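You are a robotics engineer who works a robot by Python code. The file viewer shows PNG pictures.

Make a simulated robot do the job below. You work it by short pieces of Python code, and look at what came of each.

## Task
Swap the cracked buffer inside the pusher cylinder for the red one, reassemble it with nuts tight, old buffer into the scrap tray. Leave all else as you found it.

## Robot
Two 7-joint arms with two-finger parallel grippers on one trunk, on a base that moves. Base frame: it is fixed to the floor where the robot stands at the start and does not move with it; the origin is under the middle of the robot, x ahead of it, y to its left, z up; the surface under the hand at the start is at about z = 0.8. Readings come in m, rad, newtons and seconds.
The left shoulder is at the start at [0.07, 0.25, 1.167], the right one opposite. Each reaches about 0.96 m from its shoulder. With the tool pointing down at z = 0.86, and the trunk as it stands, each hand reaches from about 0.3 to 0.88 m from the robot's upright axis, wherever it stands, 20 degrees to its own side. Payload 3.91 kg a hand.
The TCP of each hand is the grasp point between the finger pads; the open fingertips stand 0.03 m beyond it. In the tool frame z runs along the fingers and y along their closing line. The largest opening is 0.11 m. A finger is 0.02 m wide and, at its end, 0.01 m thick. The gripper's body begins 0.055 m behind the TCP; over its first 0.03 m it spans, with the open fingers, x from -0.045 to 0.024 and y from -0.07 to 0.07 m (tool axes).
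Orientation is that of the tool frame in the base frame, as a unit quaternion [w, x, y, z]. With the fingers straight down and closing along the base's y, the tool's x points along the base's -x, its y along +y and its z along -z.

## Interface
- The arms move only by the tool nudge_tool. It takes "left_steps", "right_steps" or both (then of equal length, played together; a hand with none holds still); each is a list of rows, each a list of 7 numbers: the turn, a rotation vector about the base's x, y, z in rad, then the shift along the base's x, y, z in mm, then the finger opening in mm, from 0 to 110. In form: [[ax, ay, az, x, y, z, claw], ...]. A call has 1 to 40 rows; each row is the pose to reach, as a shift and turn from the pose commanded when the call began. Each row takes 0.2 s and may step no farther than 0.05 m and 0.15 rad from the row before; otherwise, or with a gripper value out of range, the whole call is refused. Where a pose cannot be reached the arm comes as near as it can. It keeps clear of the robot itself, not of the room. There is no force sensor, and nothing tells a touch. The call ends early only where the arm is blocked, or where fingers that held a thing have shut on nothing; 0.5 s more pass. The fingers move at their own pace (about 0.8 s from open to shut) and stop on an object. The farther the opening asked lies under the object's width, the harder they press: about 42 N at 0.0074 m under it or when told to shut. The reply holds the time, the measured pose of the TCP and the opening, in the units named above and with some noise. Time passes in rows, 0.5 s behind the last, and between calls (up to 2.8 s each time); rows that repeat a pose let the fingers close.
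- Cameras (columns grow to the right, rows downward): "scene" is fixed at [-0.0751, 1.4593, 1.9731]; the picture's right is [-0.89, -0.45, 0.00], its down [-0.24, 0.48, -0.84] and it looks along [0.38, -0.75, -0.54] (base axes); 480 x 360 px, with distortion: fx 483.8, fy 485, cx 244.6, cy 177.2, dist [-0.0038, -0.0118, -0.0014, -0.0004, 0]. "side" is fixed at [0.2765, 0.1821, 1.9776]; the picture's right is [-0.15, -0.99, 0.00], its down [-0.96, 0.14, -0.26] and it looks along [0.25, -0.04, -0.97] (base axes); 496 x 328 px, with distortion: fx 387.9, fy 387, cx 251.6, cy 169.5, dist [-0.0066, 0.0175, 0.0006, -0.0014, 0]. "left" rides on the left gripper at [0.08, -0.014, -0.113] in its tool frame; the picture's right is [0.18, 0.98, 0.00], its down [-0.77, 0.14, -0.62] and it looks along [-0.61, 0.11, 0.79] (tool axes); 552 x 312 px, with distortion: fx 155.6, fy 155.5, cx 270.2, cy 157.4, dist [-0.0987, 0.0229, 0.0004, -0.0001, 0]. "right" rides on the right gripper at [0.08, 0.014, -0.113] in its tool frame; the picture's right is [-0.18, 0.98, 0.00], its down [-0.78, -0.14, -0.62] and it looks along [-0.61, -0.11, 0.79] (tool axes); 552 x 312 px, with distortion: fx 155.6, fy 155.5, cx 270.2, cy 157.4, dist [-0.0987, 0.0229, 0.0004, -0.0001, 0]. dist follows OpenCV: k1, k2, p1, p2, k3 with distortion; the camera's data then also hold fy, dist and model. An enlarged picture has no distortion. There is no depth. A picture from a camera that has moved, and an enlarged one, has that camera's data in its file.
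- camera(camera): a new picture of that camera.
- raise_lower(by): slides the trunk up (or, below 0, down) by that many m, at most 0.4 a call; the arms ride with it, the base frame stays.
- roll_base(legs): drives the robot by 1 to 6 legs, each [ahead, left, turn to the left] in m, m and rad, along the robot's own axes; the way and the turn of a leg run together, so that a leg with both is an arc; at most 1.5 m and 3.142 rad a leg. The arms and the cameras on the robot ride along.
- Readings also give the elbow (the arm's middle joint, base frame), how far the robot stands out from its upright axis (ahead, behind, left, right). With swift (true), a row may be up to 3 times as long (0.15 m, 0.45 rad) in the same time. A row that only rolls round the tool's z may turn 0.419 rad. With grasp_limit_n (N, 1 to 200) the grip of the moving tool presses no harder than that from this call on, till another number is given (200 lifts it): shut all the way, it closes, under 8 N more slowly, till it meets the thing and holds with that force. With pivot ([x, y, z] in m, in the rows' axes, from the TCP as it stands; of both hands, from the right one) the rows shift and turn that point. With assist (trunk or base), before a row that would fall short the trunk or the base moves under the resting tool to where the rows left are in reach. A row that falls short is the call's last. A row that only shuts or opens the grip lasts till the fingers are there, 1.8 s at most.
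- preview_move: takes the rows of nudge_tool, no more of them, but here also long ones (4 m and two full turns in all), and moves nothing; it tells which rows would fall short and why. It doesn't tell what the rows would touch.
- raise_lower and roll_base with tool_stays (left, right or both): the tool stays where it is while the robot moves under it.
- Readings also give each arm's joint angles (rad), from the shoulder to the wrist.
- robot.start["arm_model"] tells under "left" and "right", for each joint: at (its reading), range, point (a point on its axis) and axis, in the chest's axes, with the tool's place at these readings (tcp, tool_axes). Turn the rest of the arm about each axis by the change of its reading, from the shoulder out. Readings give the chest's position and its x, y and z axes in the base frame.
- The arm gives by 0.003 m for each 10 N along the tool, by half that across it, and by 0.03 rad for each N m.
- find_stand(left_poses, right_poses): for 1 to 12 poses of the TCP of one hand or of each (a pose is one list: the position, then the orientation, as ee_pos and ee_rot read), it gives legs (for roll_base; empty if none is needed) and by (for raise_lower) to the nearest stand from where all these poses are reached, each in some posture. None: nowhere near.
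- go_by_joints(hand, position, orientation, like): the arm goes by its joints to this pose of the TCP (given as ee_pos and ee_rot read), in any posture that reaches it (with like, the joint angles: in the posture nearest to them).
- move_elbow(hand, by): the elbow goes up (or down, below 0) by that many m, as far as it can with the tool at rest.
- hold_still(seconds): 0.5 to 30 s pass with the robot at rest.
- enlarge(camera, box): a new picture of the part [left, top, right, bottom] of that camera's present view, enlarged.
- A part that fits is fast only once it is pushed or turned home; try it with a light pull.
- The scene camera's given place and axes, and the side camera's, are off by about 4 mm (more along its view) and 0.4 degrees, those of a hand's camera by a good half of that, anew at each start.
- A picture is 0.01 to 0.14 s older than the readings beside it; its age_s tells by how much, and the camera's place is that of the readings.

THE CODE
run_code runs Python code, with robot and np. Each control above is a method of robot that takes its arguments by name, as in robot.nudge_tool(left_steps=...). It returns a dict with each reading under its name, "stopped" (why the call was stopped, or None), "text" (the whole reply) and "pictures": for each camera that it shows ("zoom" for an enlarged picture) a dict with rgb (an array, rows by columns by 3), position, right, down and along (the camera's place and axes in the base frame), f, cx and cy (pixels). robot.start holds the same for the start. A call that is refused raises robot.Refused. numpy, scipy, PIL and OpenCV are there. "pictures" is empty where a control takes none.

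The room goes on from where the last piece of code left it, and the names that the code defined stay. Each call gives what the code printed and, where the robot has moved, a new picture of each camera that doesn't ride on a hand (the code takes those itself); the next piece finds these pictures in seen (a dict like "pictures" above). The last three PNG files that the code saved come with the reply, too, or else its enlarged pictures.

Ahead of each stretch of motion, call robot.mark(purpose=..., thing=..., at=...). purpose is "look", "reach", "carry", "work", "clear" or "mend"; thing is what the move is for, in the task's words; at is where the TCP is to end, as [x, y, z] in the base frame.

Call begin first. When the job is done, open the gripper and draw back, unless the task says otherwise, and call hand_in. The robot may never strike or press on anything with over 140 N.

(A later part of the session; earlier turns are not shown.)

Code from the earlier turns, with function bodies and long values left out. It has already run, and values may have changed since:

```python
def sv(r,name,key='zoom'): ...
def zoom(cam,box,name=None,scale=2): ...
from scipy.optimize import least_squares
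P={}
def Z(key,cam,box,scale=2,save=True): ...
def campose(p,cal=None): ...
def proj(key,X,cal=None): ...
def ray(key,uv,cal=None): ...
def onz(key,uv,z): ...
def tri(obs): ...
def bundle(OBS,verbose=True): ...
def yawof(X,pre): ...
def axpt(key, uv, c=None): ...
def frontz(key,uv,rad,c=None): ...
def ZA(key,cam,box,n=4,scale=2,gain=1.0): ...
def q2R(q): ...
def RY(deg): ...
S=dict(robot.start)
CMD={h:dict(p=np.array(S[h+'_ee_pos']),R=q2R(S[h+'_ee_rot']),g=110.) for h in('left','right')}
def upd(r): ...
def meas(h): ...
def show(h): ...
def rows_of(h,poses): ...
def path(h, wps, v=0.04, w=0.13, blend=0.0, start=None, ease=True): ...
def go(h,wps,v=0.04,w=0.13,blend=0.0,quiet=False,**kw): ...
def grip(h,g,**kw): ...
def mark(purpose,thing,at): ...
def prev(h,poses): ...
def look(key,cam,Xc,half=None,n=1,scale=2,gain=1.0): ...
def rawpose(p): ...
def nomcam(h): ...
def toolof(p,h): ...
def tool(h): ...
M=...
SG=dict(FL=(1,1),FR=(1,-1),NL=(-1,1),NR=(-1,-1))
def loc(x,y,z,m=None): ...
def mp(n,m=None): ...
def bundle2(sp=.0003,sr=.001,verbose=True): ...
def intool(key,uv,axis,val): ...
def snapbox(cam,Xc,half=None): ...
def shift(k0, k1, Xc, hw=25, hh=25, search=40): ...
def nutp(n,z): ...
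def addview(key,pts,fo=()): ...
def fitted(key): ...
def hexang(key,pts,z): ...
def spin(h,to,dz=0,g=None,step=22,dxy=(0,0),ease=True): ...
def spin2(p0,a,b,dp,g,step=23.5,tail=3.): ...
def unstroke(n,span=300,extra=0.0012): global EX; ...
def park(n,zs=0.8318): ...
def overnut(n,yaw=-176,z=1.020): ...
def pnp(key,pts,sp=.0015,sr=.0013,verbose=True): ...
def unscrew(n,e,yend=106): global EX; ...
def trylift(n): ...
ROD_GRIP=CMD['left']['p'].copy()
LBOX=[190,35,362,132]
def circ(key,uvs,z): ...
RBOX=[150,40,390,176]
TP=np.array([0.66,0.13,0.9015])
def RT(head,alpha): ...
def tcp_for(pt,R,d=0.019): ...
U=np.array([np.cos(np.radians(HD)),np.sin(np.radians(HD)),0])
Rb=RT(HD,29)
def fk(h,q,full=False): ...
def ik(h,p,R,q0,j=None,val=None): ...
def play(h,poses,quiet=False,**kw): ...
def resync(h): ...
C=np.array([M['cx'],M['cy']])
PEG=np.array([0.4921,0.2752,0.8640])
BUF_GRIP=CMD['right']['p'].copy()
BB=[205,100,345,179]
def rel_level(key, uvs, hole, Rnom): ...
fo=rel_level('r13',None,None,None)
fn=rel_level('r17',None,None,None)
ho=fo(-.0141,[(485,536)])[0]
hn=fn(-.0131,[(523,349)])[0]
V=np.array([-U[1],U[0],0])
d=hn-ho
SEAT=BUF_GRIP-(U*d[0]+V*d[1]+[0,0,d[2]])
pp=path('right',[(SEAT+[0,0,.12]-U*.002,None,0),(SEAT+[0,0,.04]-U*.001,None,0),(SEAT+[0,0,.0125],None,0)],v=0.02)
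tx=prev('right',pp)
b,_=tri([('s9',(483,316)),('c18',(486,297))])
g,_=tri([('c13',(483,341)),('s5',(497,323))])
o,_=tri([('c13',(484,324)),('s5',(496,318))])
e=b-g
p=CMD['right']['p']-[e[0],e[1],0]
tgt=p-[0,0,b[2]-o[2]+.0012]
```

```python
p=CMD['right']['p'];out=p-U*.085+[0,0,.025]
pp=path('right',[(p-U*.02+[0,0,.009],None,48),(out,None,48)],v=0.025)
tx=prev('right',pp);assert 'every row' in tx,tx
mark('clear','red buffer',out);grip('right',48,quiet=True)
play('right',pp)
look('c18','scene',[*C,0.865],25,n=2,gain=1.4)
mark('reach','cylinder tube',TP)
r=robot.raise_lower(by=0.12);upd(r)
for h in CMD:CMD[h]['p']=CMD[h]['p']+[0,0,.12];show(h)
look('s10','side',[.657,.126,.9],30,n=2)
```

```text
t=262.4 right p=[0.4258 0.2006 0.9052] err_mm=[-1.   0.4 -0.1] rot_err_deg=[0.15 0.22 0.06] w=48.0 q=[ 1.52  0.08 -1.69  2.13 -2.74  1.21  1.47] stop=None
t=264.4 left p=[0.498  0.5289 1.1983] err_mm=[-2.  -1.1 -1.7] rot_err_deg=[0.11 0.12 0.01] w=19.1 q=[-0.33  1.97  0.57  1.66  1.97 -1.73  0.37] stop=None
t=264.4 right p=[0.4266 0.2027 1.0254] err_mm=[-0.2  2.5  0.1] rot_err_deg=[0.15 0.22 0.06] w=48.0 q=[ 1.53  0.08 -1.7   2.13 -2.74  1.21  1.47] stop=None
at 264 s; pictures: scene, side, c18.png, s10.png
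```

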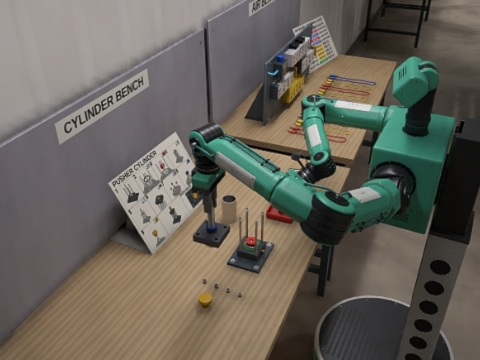

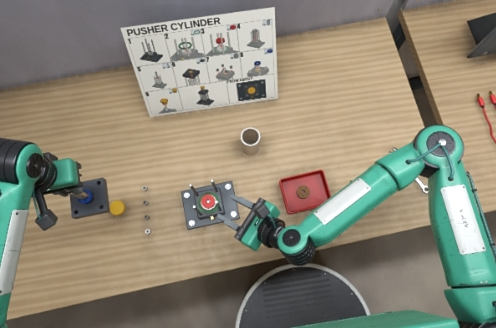

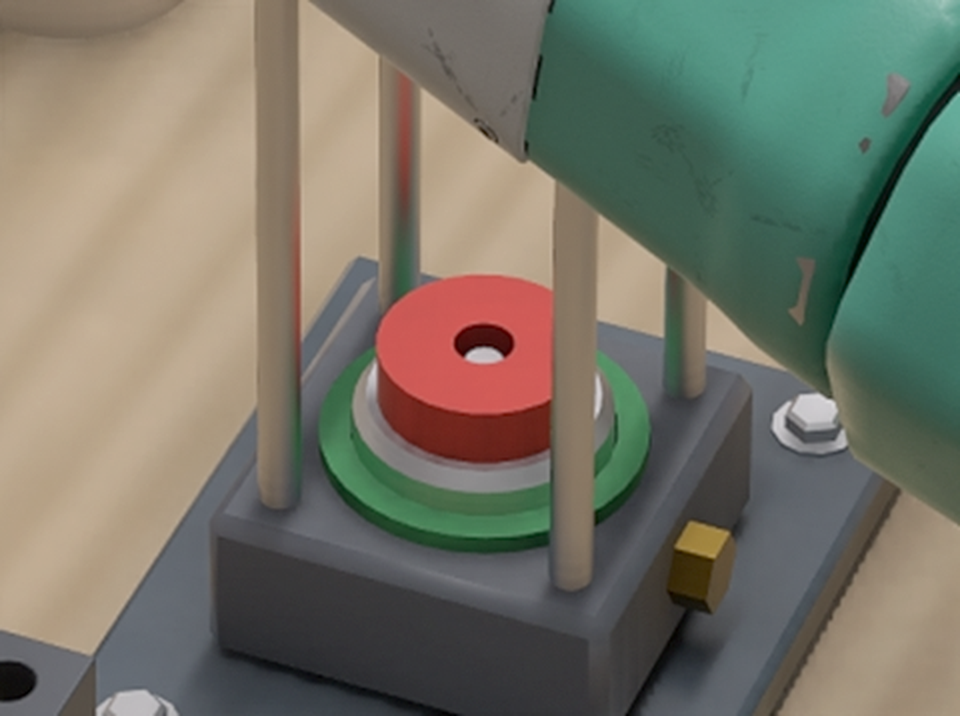

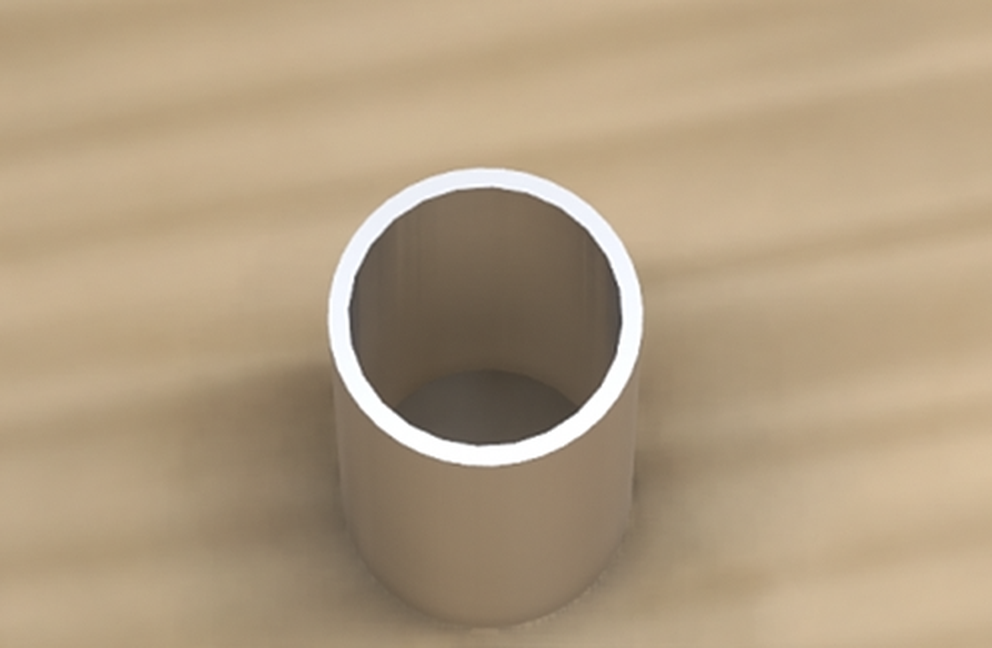

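```python
tb=onz('s10',(486,317),.9);print(tb)
Rv=RY(-86);tgt=np.array([tb[0]+.0005,tb[1],0.9022])
pp=path('right',[([0.53,0.14,1.035],RT(68,56),62),(tgt+[0,0,.085],Rv,72),(tgt+[0,0,.04],Rv,72),(tgt,Rv,72)],blend=0.8,w=0.14)
tx=prev('right',pp);assert 'every row' in tx,tx
play('right',pp)
ZA('r20','right',RBOX,1,gain=1.3)
```

```text
[0.6581 0.1271 0.9   ]
t=267.6 right p=[0.6579 0.1276 0.9006] err_mm=[-0.7  0.5 -1.6] rot_err_deg=[-0.01  0.32  0.13] w=71.6 q=[ 1.6  -0.12 -1.87  0.98 -1.38  1.34 -0.57] stop=None
at 268 s; pictures: scene, side, r20.png
```

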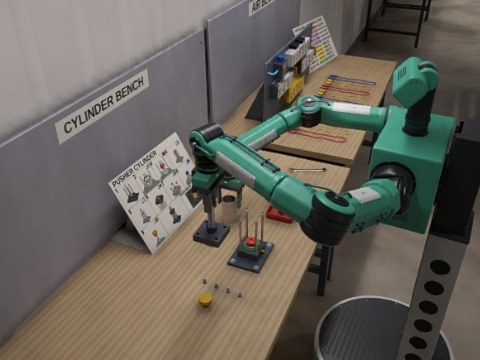

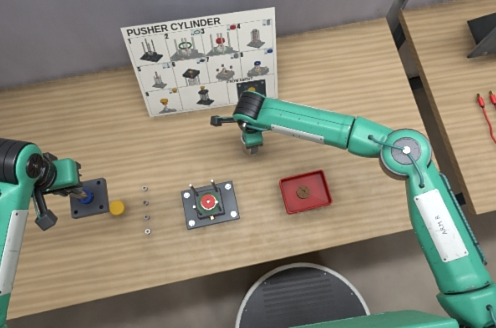

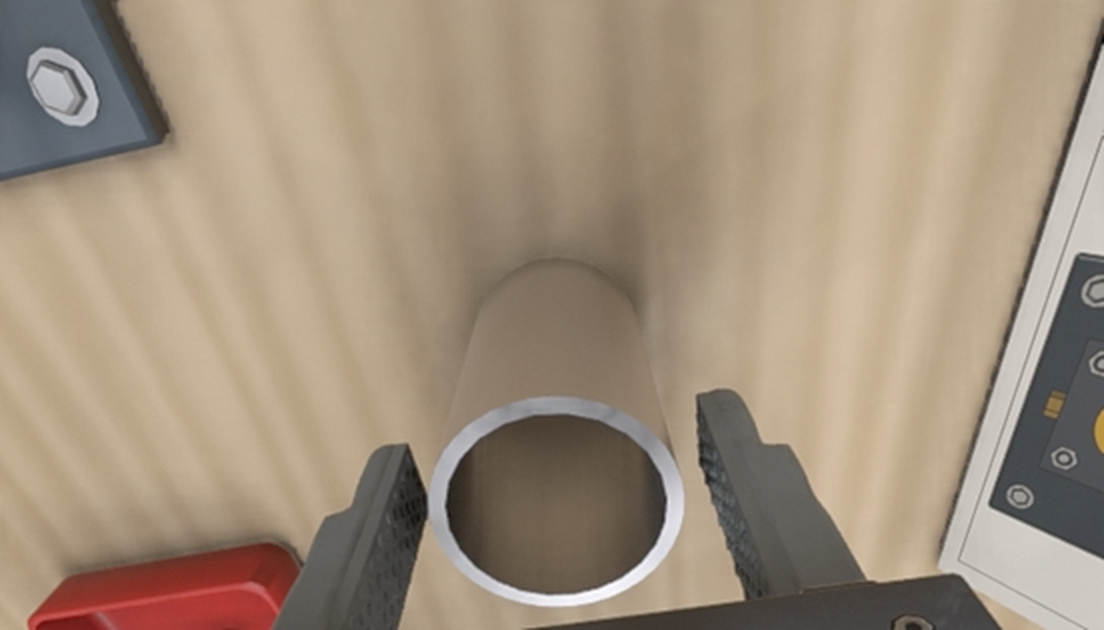

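```python
grip('right',0);p=CMD['right']['p'];TS=np.array([0.4918,0.2742,p[2]+.048])
pp=path('right',[(p+[0,0,.14],None,0),([0.60,0.18,1.12],None,0),(TS+[0,0,.175],None,0),(TS+[0,0,.145],None,0)],v=0.035,blend=0.8)
tx=prev('right',pp);assert 'every row' in tx,tx
mark('carry','cylinder tube',TS)
play('right',pp)
ZA('r21','right',RBOX,1,gain=1.3);look('l24','left',[*C,0.99],60,gain=1.3);look('c19','scene',[*C,1.0],35,gain=1.4)
```

```text
t=269.0 right p=[0.6579 0.1269 0.9023] err_mm=[-0.7 -0.2  0.1] rot_err_deg=[-0.01  0.16  0.13] w=56.3 q=[ 1.6  -0.12 -1.87  0.98 -1.38  1.34 -0.57] stop=None
t=272.2 right p=[0.4927 0.2767 1.0975] err_mm=[0.9 2.5 2.3] rot_err_deg=[-0.01  0.16  0.13] w=56.3 q=[ 1.93 -0.36 -1.68  1.1  -1.17  1.52 -0.22] stop=None
at 272 s; pictures: scene, side, r21.png, l24.png, c19.png
```

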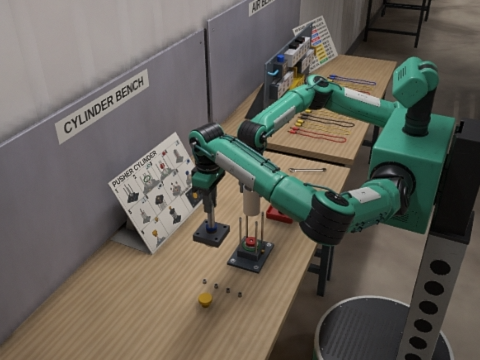

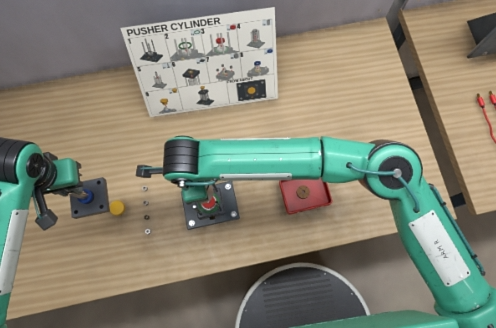

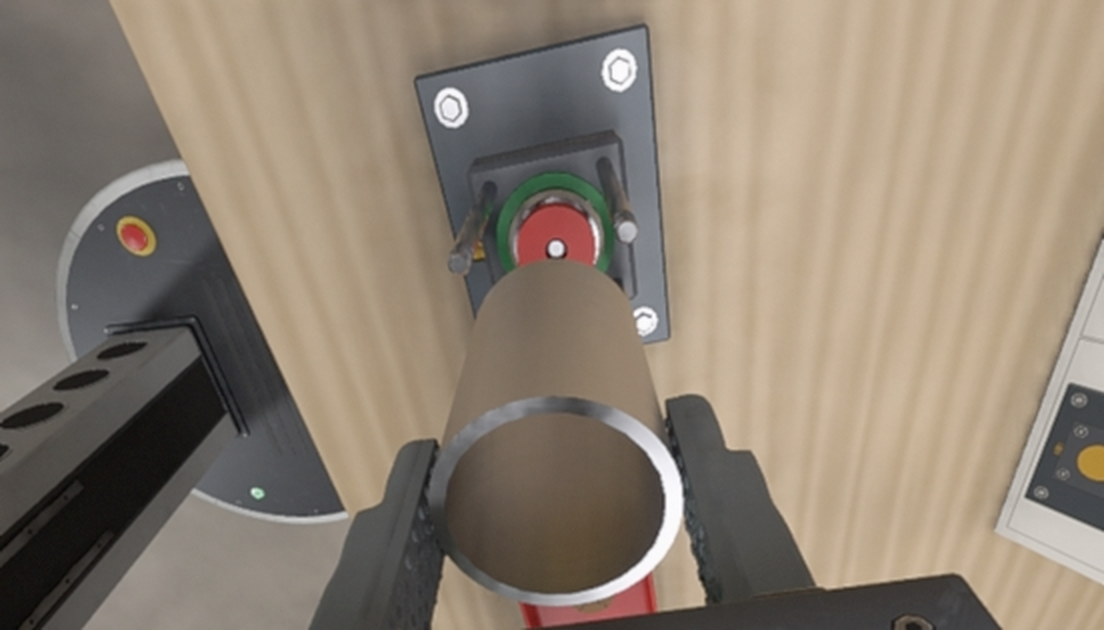

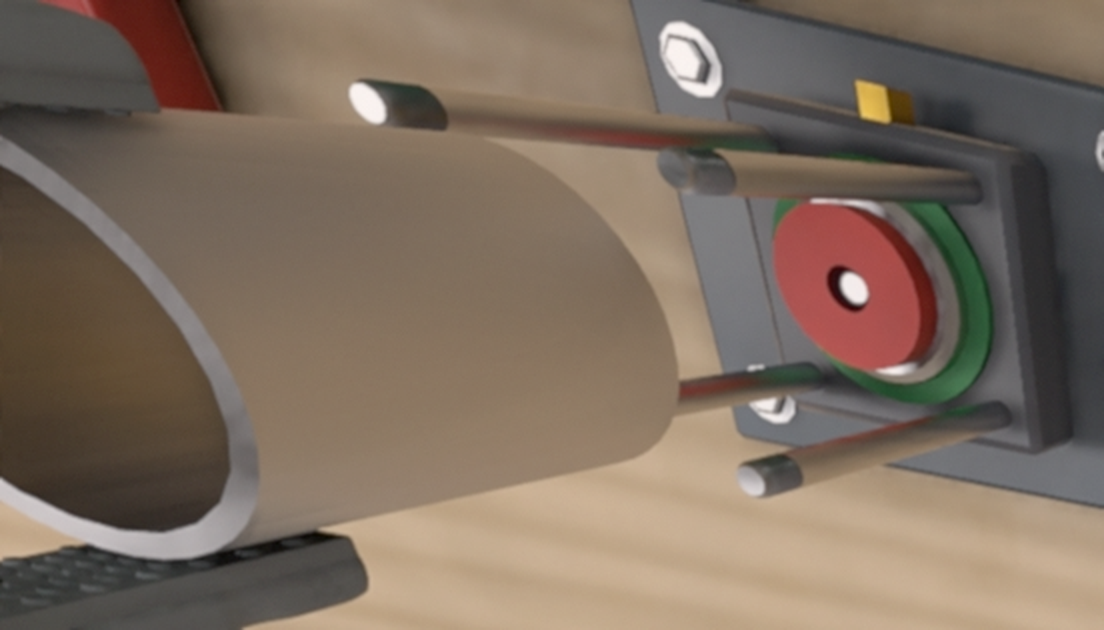

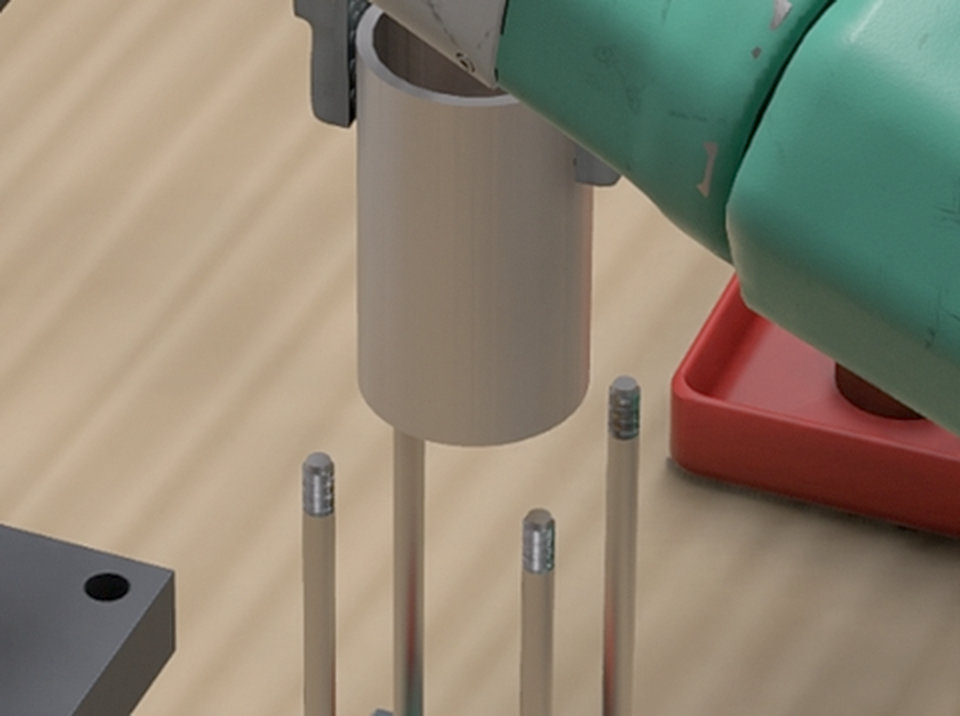

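```python
go('right',[(TS+[0,0,.020],None,0)],v=0.025)
ZA('r22','right',RBOX,2,gain=1.3);look('c20','scene',[*C,0.90],40,gain=1.4)
```

```text
t=273.9 right p=[0.492  0.2756 0.9708] err_mm=[0.2 1.4 0.6] rot_err_deg=[-0.09  0.24  0.13] w=56.3 q=[ 1.76 -0.37 -1.82  1.15 -1.28  1.36 -0.18] stop=None
at 274 s; pictures: scene, side, r22.png, c20.png
```

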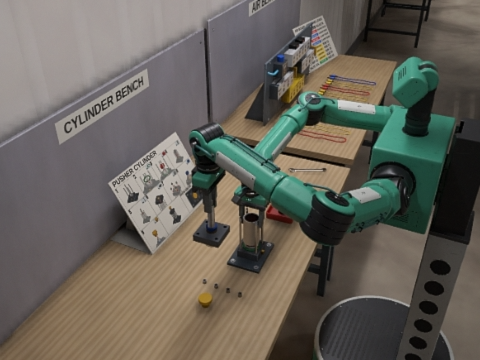

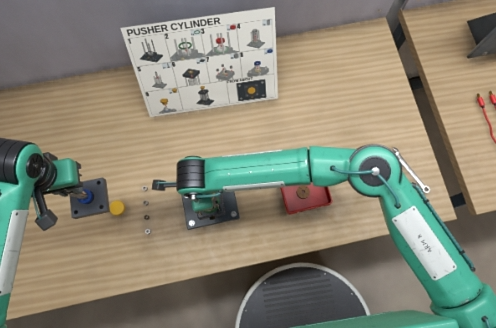

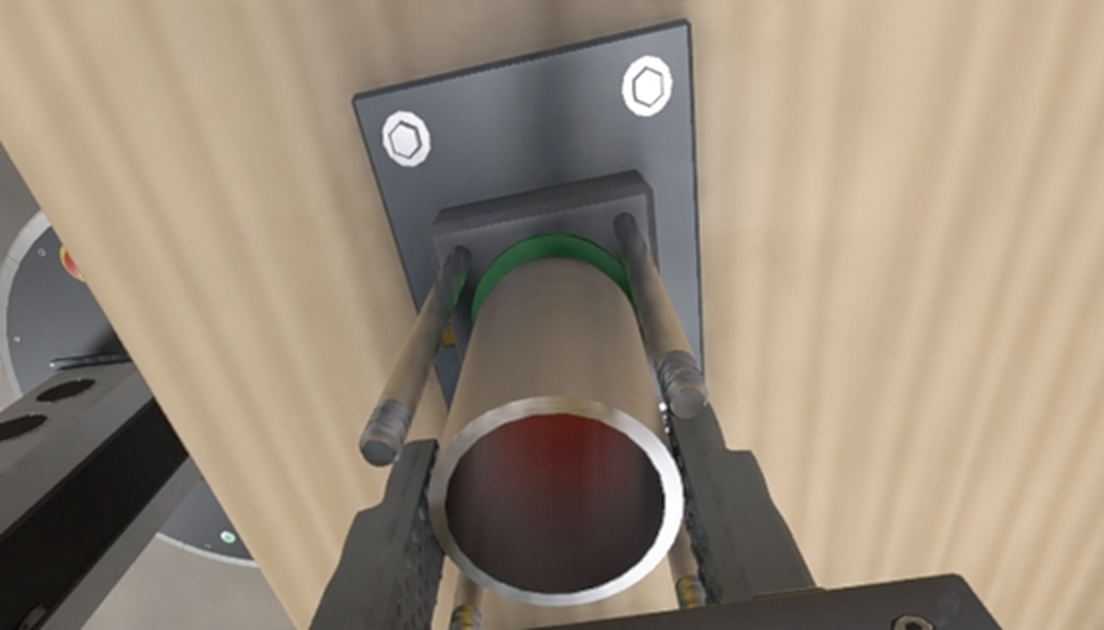

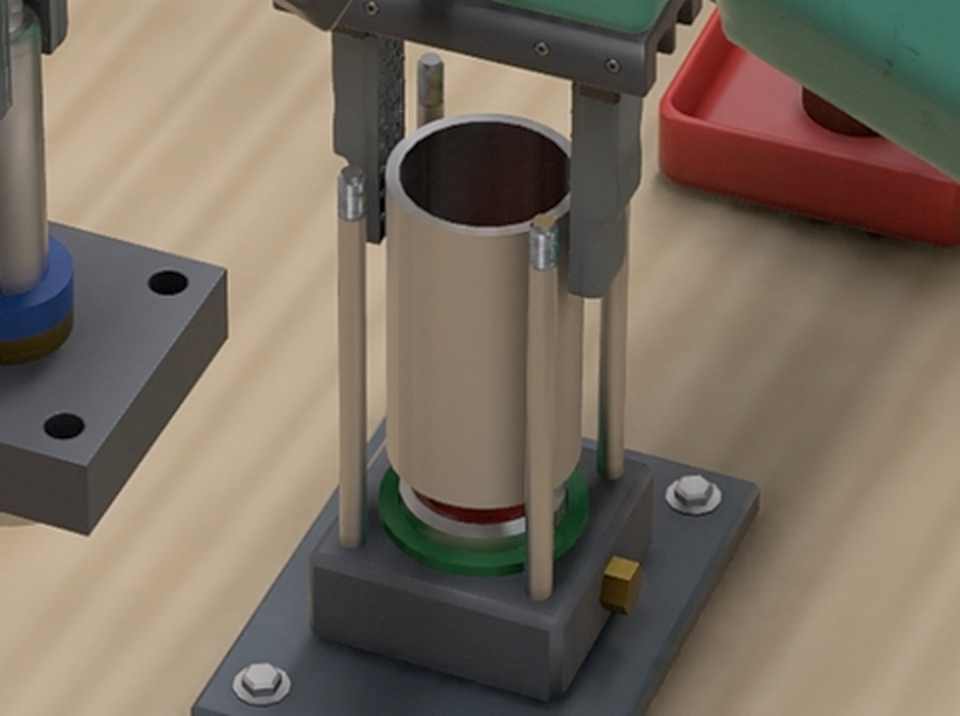

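```python
tgt=TS+[-.0001,0,-.0022]
mark('work','cylinder tube onto its seat',tgt)
go('right',[(tgt,None,0)],v=0.005)
ZA('r22','right',RBOX,2,gain=1.3);look('c21','scene',[*C,0.92],45,gain=1.4)
```

```text
t=275.5 right p=[0.4908 0.2743 0.9507] err_mm=[-0.9  0.1  2.7] rot_err_deg=[0.07 0.25 0.13] w=56.3 q=[ 1.73 -0.37 -1.84  1.15 -1.3   1.33 -0.17] stop=None
at 276 s; pictures: scene, side, r22.png, c21.png
```

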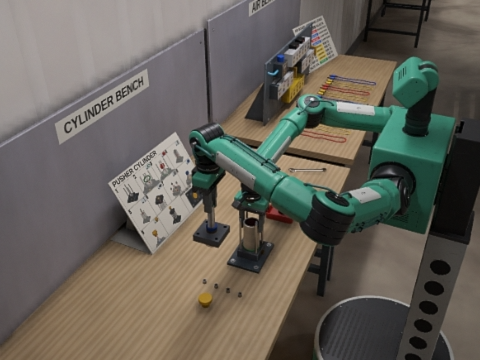

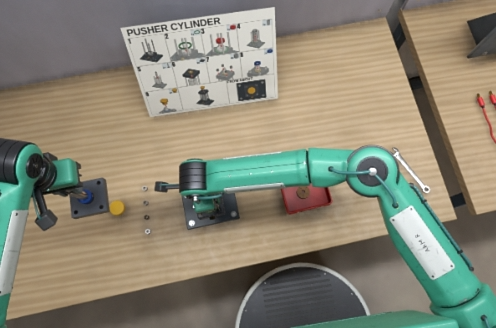

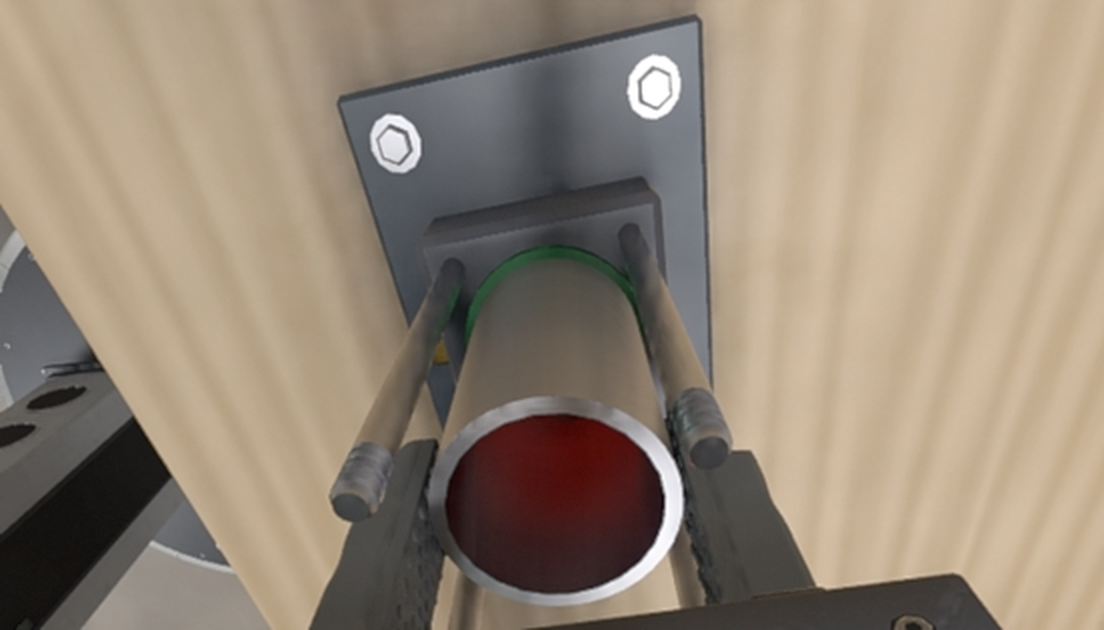

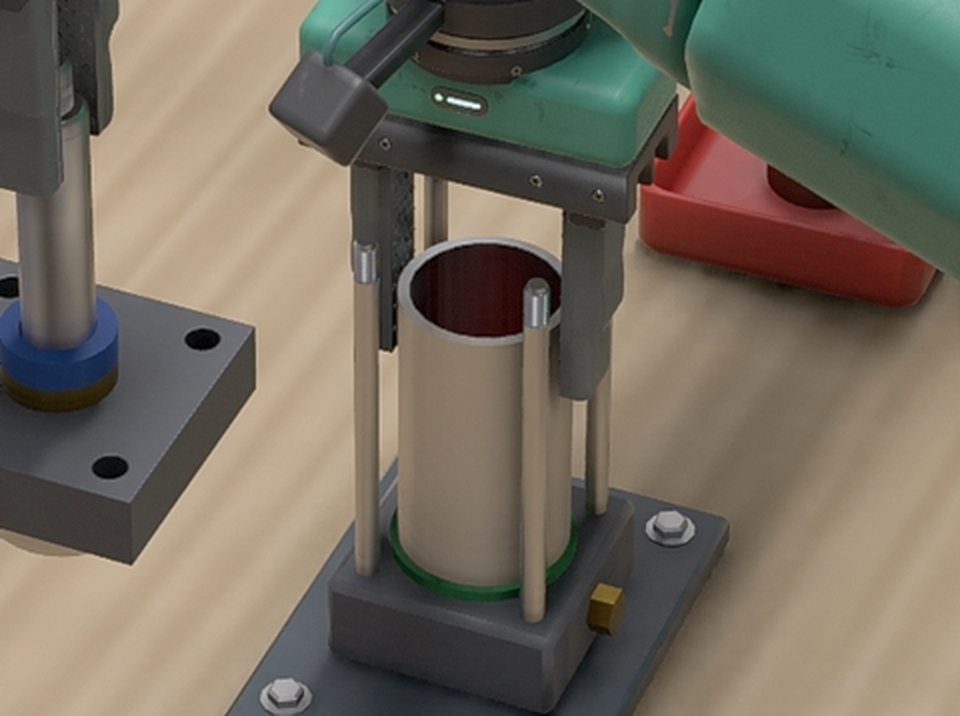

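```python
p=CMD['right']['p'];PARK=np.array([0.52,-0.03,1.14])
pp=path('right',[(p+[0,0,.09],None,70),([0.50,0.19,1.10],RY(-65),70),(PARK,RY(0),70)],v=0.04,blend=0.6,w=.14)
tx=prev('right',pp);assert 'every row' in tx,tx
mark('clear','cylinder tube',PARK);grip('right',70,quiet=True);play('right',pp)
ZA('l25','left',LBOX,2,gain=1.3);look('c21','scene',[*C,0.92],45,gain=1.4);Z('s11','side',[170,172,252,234])
```

```text
t=280.3 right p=[ 0.5187 -0.0307  1.1418] err_mm=[-1.3 -0.7  1.8] rot_err_deg=[ 0.11 -0.11  0.11] w=70.5 q=[ 1.88  0.41 -1.52  1.77 -1.26  1.67 -1.76] stop=None
at 280 s; pictures: scene, side, l25.png, c21.png, s11.png
```

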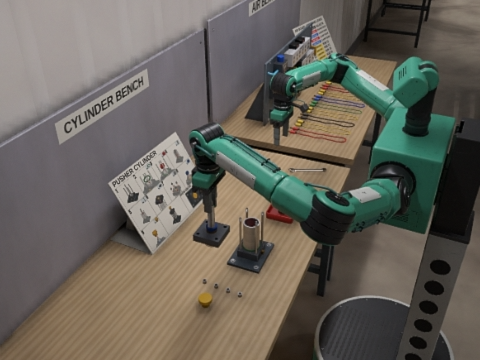

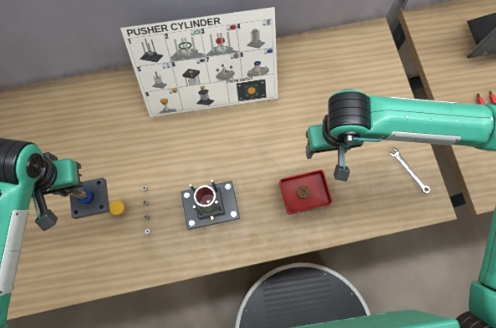

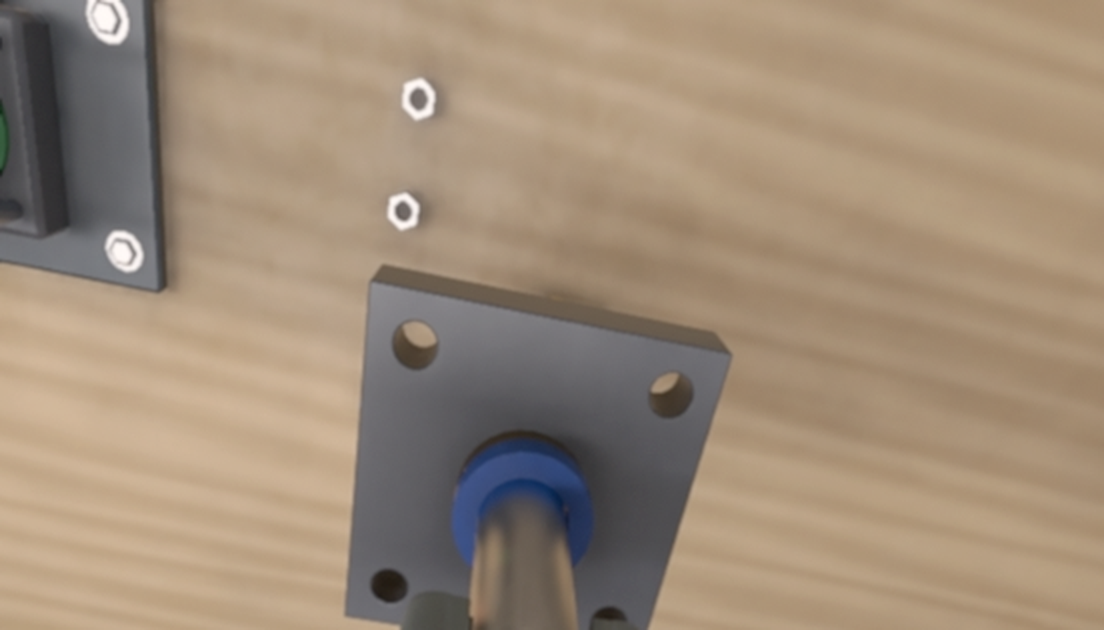

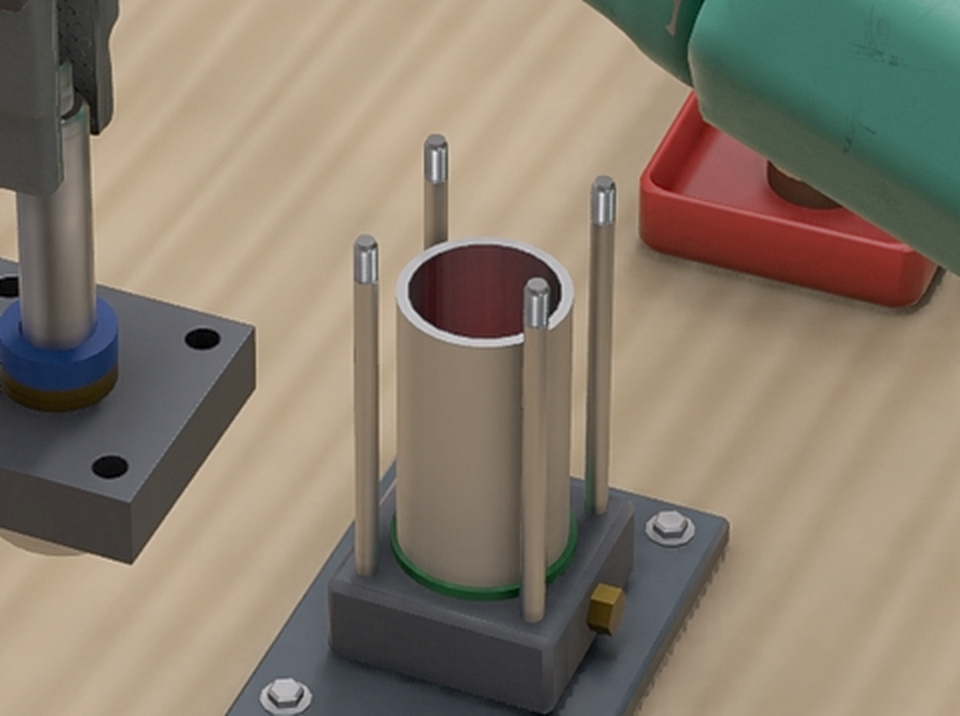

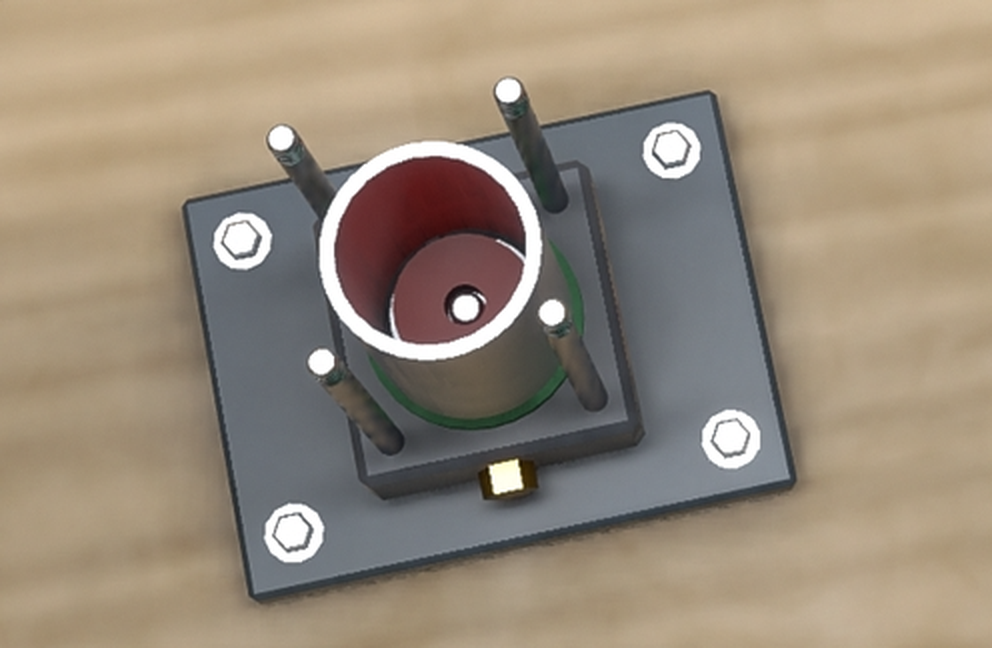

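```python
mark('carry','piston with cap and ring',ROD_GRIP)
go('left',[(ROD_GRIP+[0,0,0.168],None,0),(ROD_GRIP+[0,0,0.096],None,0)],v=0.025,blend=1.2)
ZA('l26','left',LBOX,2,gain=1.3);look('c22','scene',[*C,0.985],28,n=2,gain=1.5);look('r23','right',[*C,0.98],50,n=2,gain=1.4)
```

```text
t=283.6 left p=[0.4921 0.2768 1.1144] err_mm=[-1.9  0.1 -0.1] rot_err_deg=[0.11 0.   0.01] w=19.1 q=[-0.56  2.33  0.68  2.04  2.12 -1.27  0.92] stop=None
at 284 s; pictures: scene, side, l26.png, c22.png, r23.png
```

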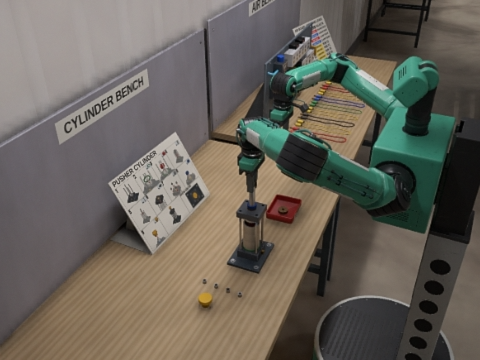

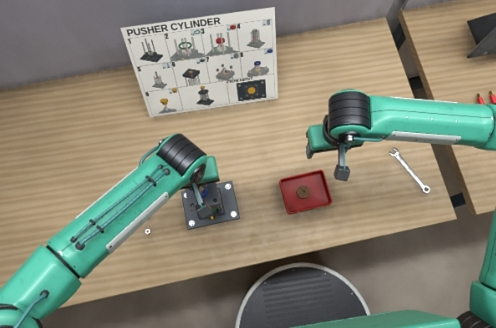

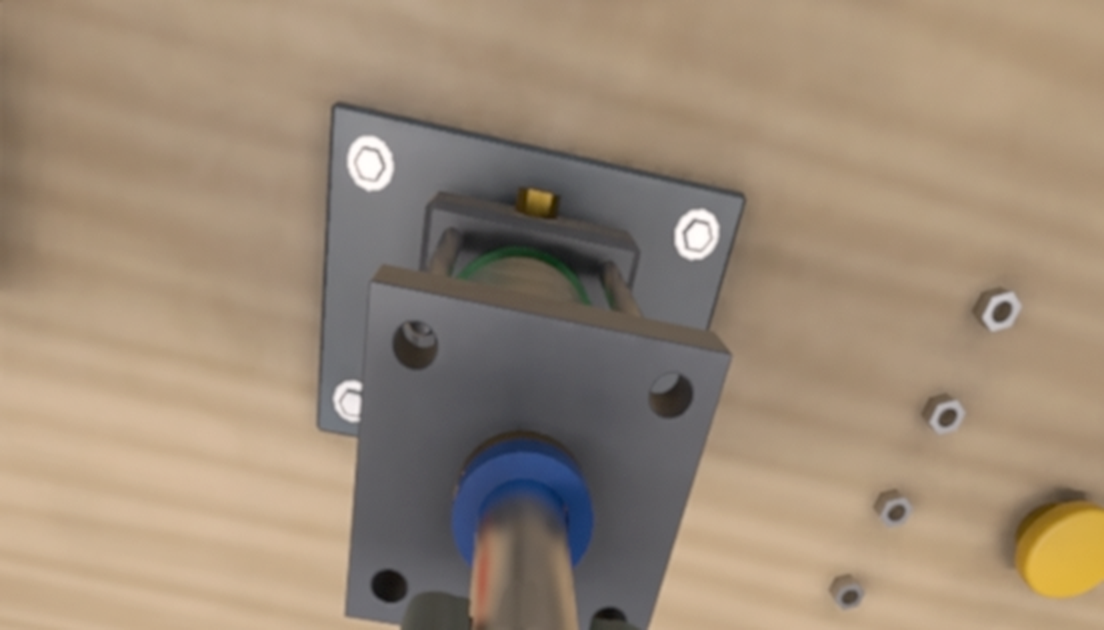

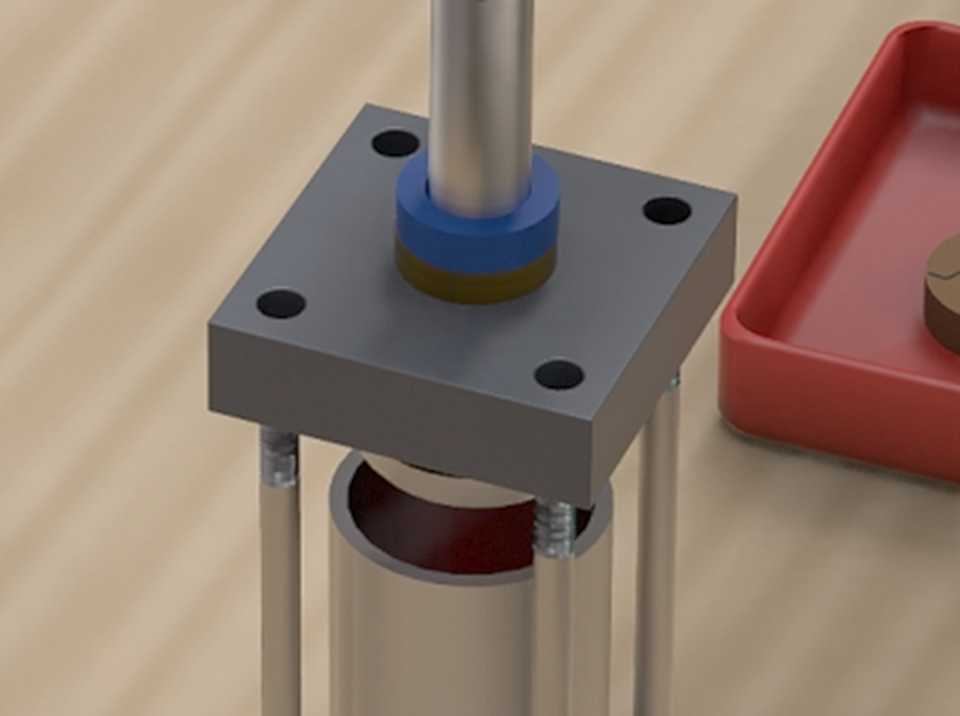

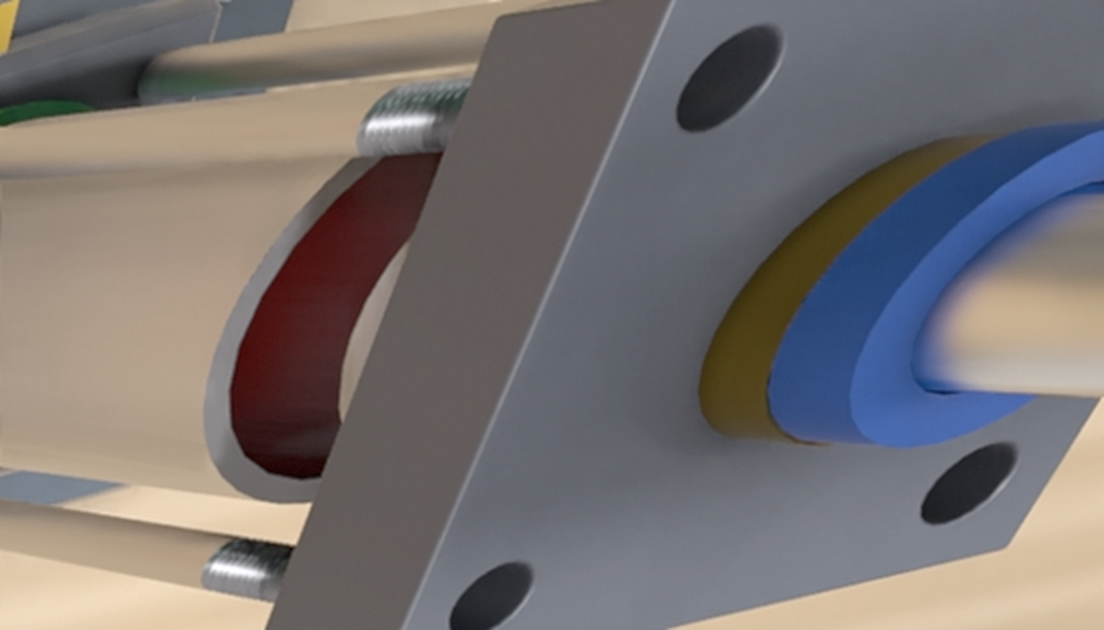

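```python
def applyfit(key,src=None):
    # new picture entry whose camera data are corrected by the pnp fit
    p=dict(P[key]);T,R=P[src or key]['fit'];t,Rc=nomcam(p['cam']);Rw=R@Rc
    p.update(position=T+R@t,right=Rw[:,0],down=Rw[:,1],along=Rw[:,2]);P[key+'F']=p;return key+'F'
pnp('l26',dict(bNR=(369,163),bNL=(697,235),bFR=(351,403)),sp=.0008,sr=.0008);k=applyfit('l26')
obs=[('c22','FL',.029,(281,302)),('c22','FR',.029,(395,142)),('c22','NL',.029,(559,374)),('c22','NR',.029,(667,210)),('c22','FL',.0397,(208,322)),('c22','FR',.0397,(366,103)),('c22','NL',.0397,(592,419)),('c22','NR',.0397,(738,195)),
(k,'NR',.029,(415,344)),(k,'NL',.029,(670,394)),(k,'FR',.029,(389,586)),(k,'NR',.0397,(370,281)),(k,'NL',.0397,(732,355)),(k,'FR',.0397,(344,614))]
def capfit(obs):
    def res(x):
        m=dict(M,cx=x[0],cy=x[1],yaw=x[3]);return np.concatenate([proj(k,loc(SG[n][0]*a,SG[n][1]*a,x[2],m))-uv for k,n,a,uv in obs])
    s=least_squares(res,[*C,1.0,M['yaw']],x_scale=1e-3);print('cap off mm',(s.x[:2]-C)*1000,'z',s.x[2],'yaw off',np.degrees(s.x[3]-M['yaw']),'rms',np.sqrt(np.mean(s.fun**2)));return s.x
x=capfit(obs);capfit(obs[8:]);capfit(obs[:8]+[('r23','NR',.029,(730,78)),('r23','FR',.029,(492,598)),('r23','FL',.029,(969,483))])
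print('rod',axpt('c22',(431,170)),axpt('c22',(531,170)))
pnp('l20',dict(tNR=(438,154),tNL=(706,207),tFR=(412,405),bNL=(753,51),bFR=(369,236)))
pnp('l19',dict(tNR=(413,146),tNL=(742,208),cNR=(367,51),cNL=(808,137),cFR=(347,426)))
```

```text
pnp res [-0.1  0.6  0.   0.   1.2 -0.7] tcp [0.4909 0.2761 1.1134] tcp-cmd [-3.12 -0.6  -1.09] tip [0.491  0.2761 1.0834]
cap off mm [-1.0452  0.8962] z 1.0090115705818428 yaw off -0.06102627600931634 rms 1.0725531245601412
cap off mm [-0.8972  0.9437] z 1.008070230256409 yaw off -0.0372866713804641 rms 0.7086621459286265
cap off mm [-1.2    2.066] z 1.0100948761234825 yaw off 0.06260627523012886 rms 1.9125104514851134
rod (np.float64(1.029), np.float64(8.36)) (np.float64(1.0292), np.float64(11.12))
pnp res [ 0.5 -0.2 -0.2 -0.6  0.4  0.1 -0.6  0.6 -0.4  0.5] tcp [0.4923 0.2764 1.0872] tcp-cmd [ -1.7   -0.25 -27.34] tip [0.4922 0.2764 1.0572]
pnp res [ 1.6  0.2  0.5 -1.2 -2.3  0.4  0.3  1.1 -0.1 -0.6] tcp [0.4922 0.276  1.0186] tcp-cmd [ -1.75  -0.65 -95.92] tip [0.4923 0.276  0.9886]
at 284 s; pictures: none, as the robot has not moved
```

```python
RG=ROD_GRIP+[.0012,-.0008,0]
mark('work','piston into the tube, cap onto the tie rods',RG)
go('left',[(RG+[0,0,.093],None,0),(RG+[0,0,.072],None,0)],v=0.004)
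ZA('l26','left',LBOX,2,gain=1.3);look('c22','scene',[*C,0.985],28,n=2,gain=1.5);look('r23','right',[*C,0.97],55,n=2,gain=1.4)
```

```text
t=285.5 left p=[0.4911 0.2753 1.0902] err_mm=[-4.1 -0.6 -0.3] rot_err_deg=[ 0.12 -0.11  0.01] w=19.1 q=[-0.6   2.34  0.66  2.06  2.08 -1.22  0.94] stop=None
at 286 s; pictures: scene, side, l26.png, c22.png, r23.png
```

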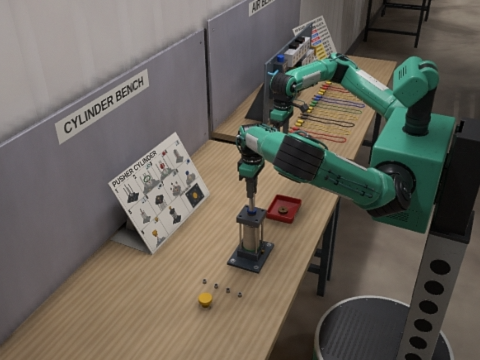

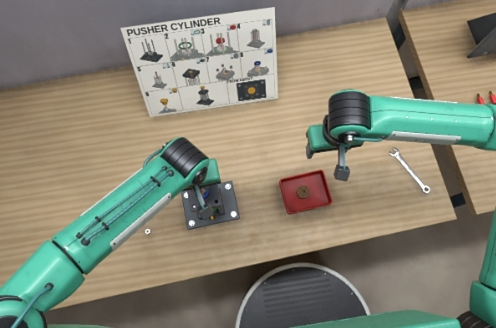

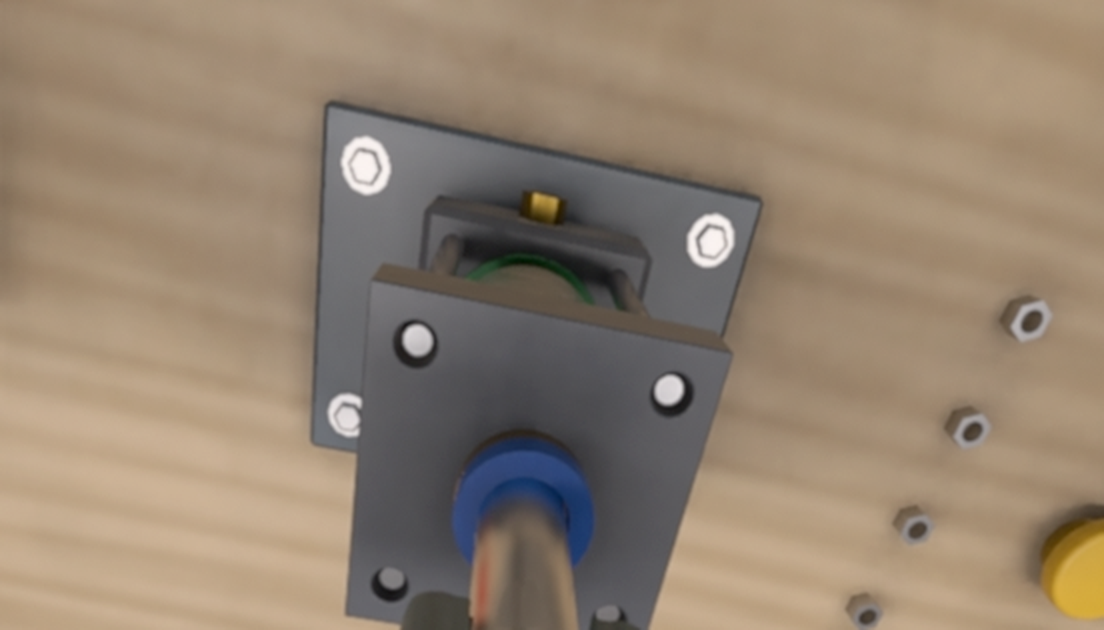

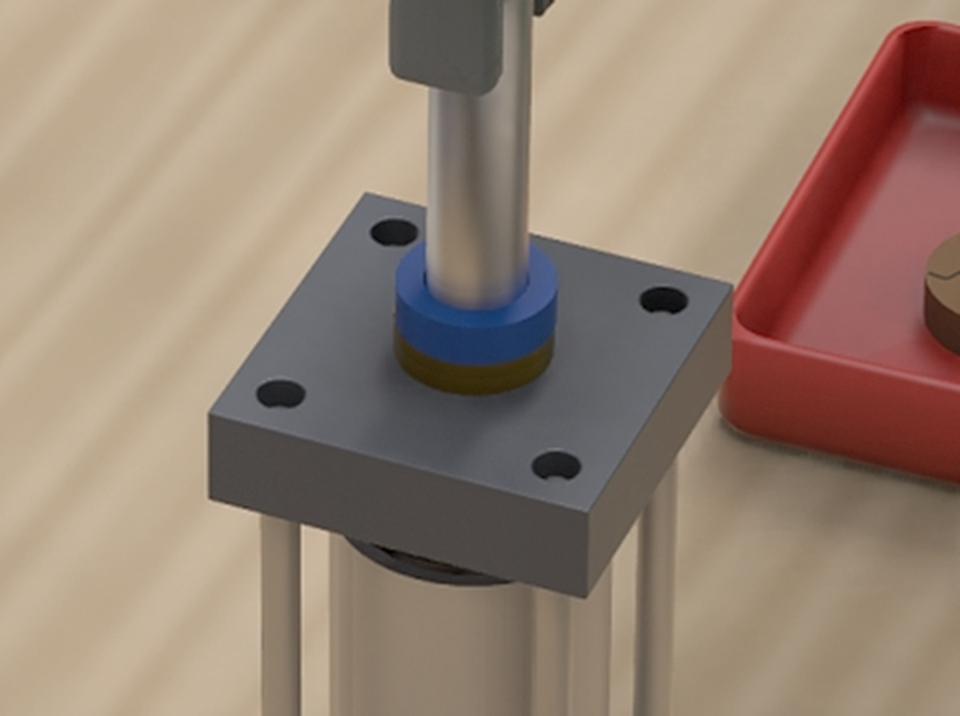

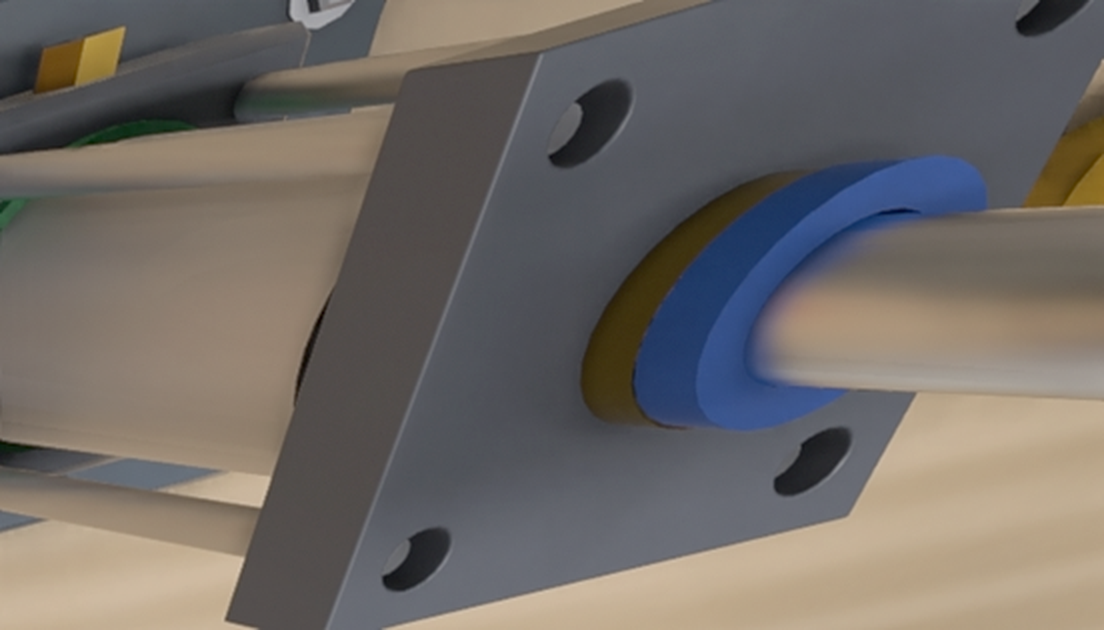

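```python
pp=path('left',[(RG+[0,0,.052],None,0)],v=0.005,ease=False);pp+=path('left',[(RG+[0,0,.0003],None,0)],v=0.011,start=pp[-1])
play('left',pp)
look('l27','left',loc(0.0,0,0.98),95,gain=1.4);look('c23','scene',[*C,0.975],25,n=3,gain=1.5);look('r23','right',[*C,0.97],55,n=2,gain=1.4)
```

```text
t=288.0 left p=[0.4912 0.2745 1.0201] err_mm=[-4.  -1.4  1.3] rot_err_deg=[ 0.12 -0.11 -0.1 ] w=19.1 q=[-0.72  2.36  0.61  2.1   1.96 -1.08  1.  ] stop=None
at 288 s; pictures: scene, side, l27.png, c23.png, r23.png
```

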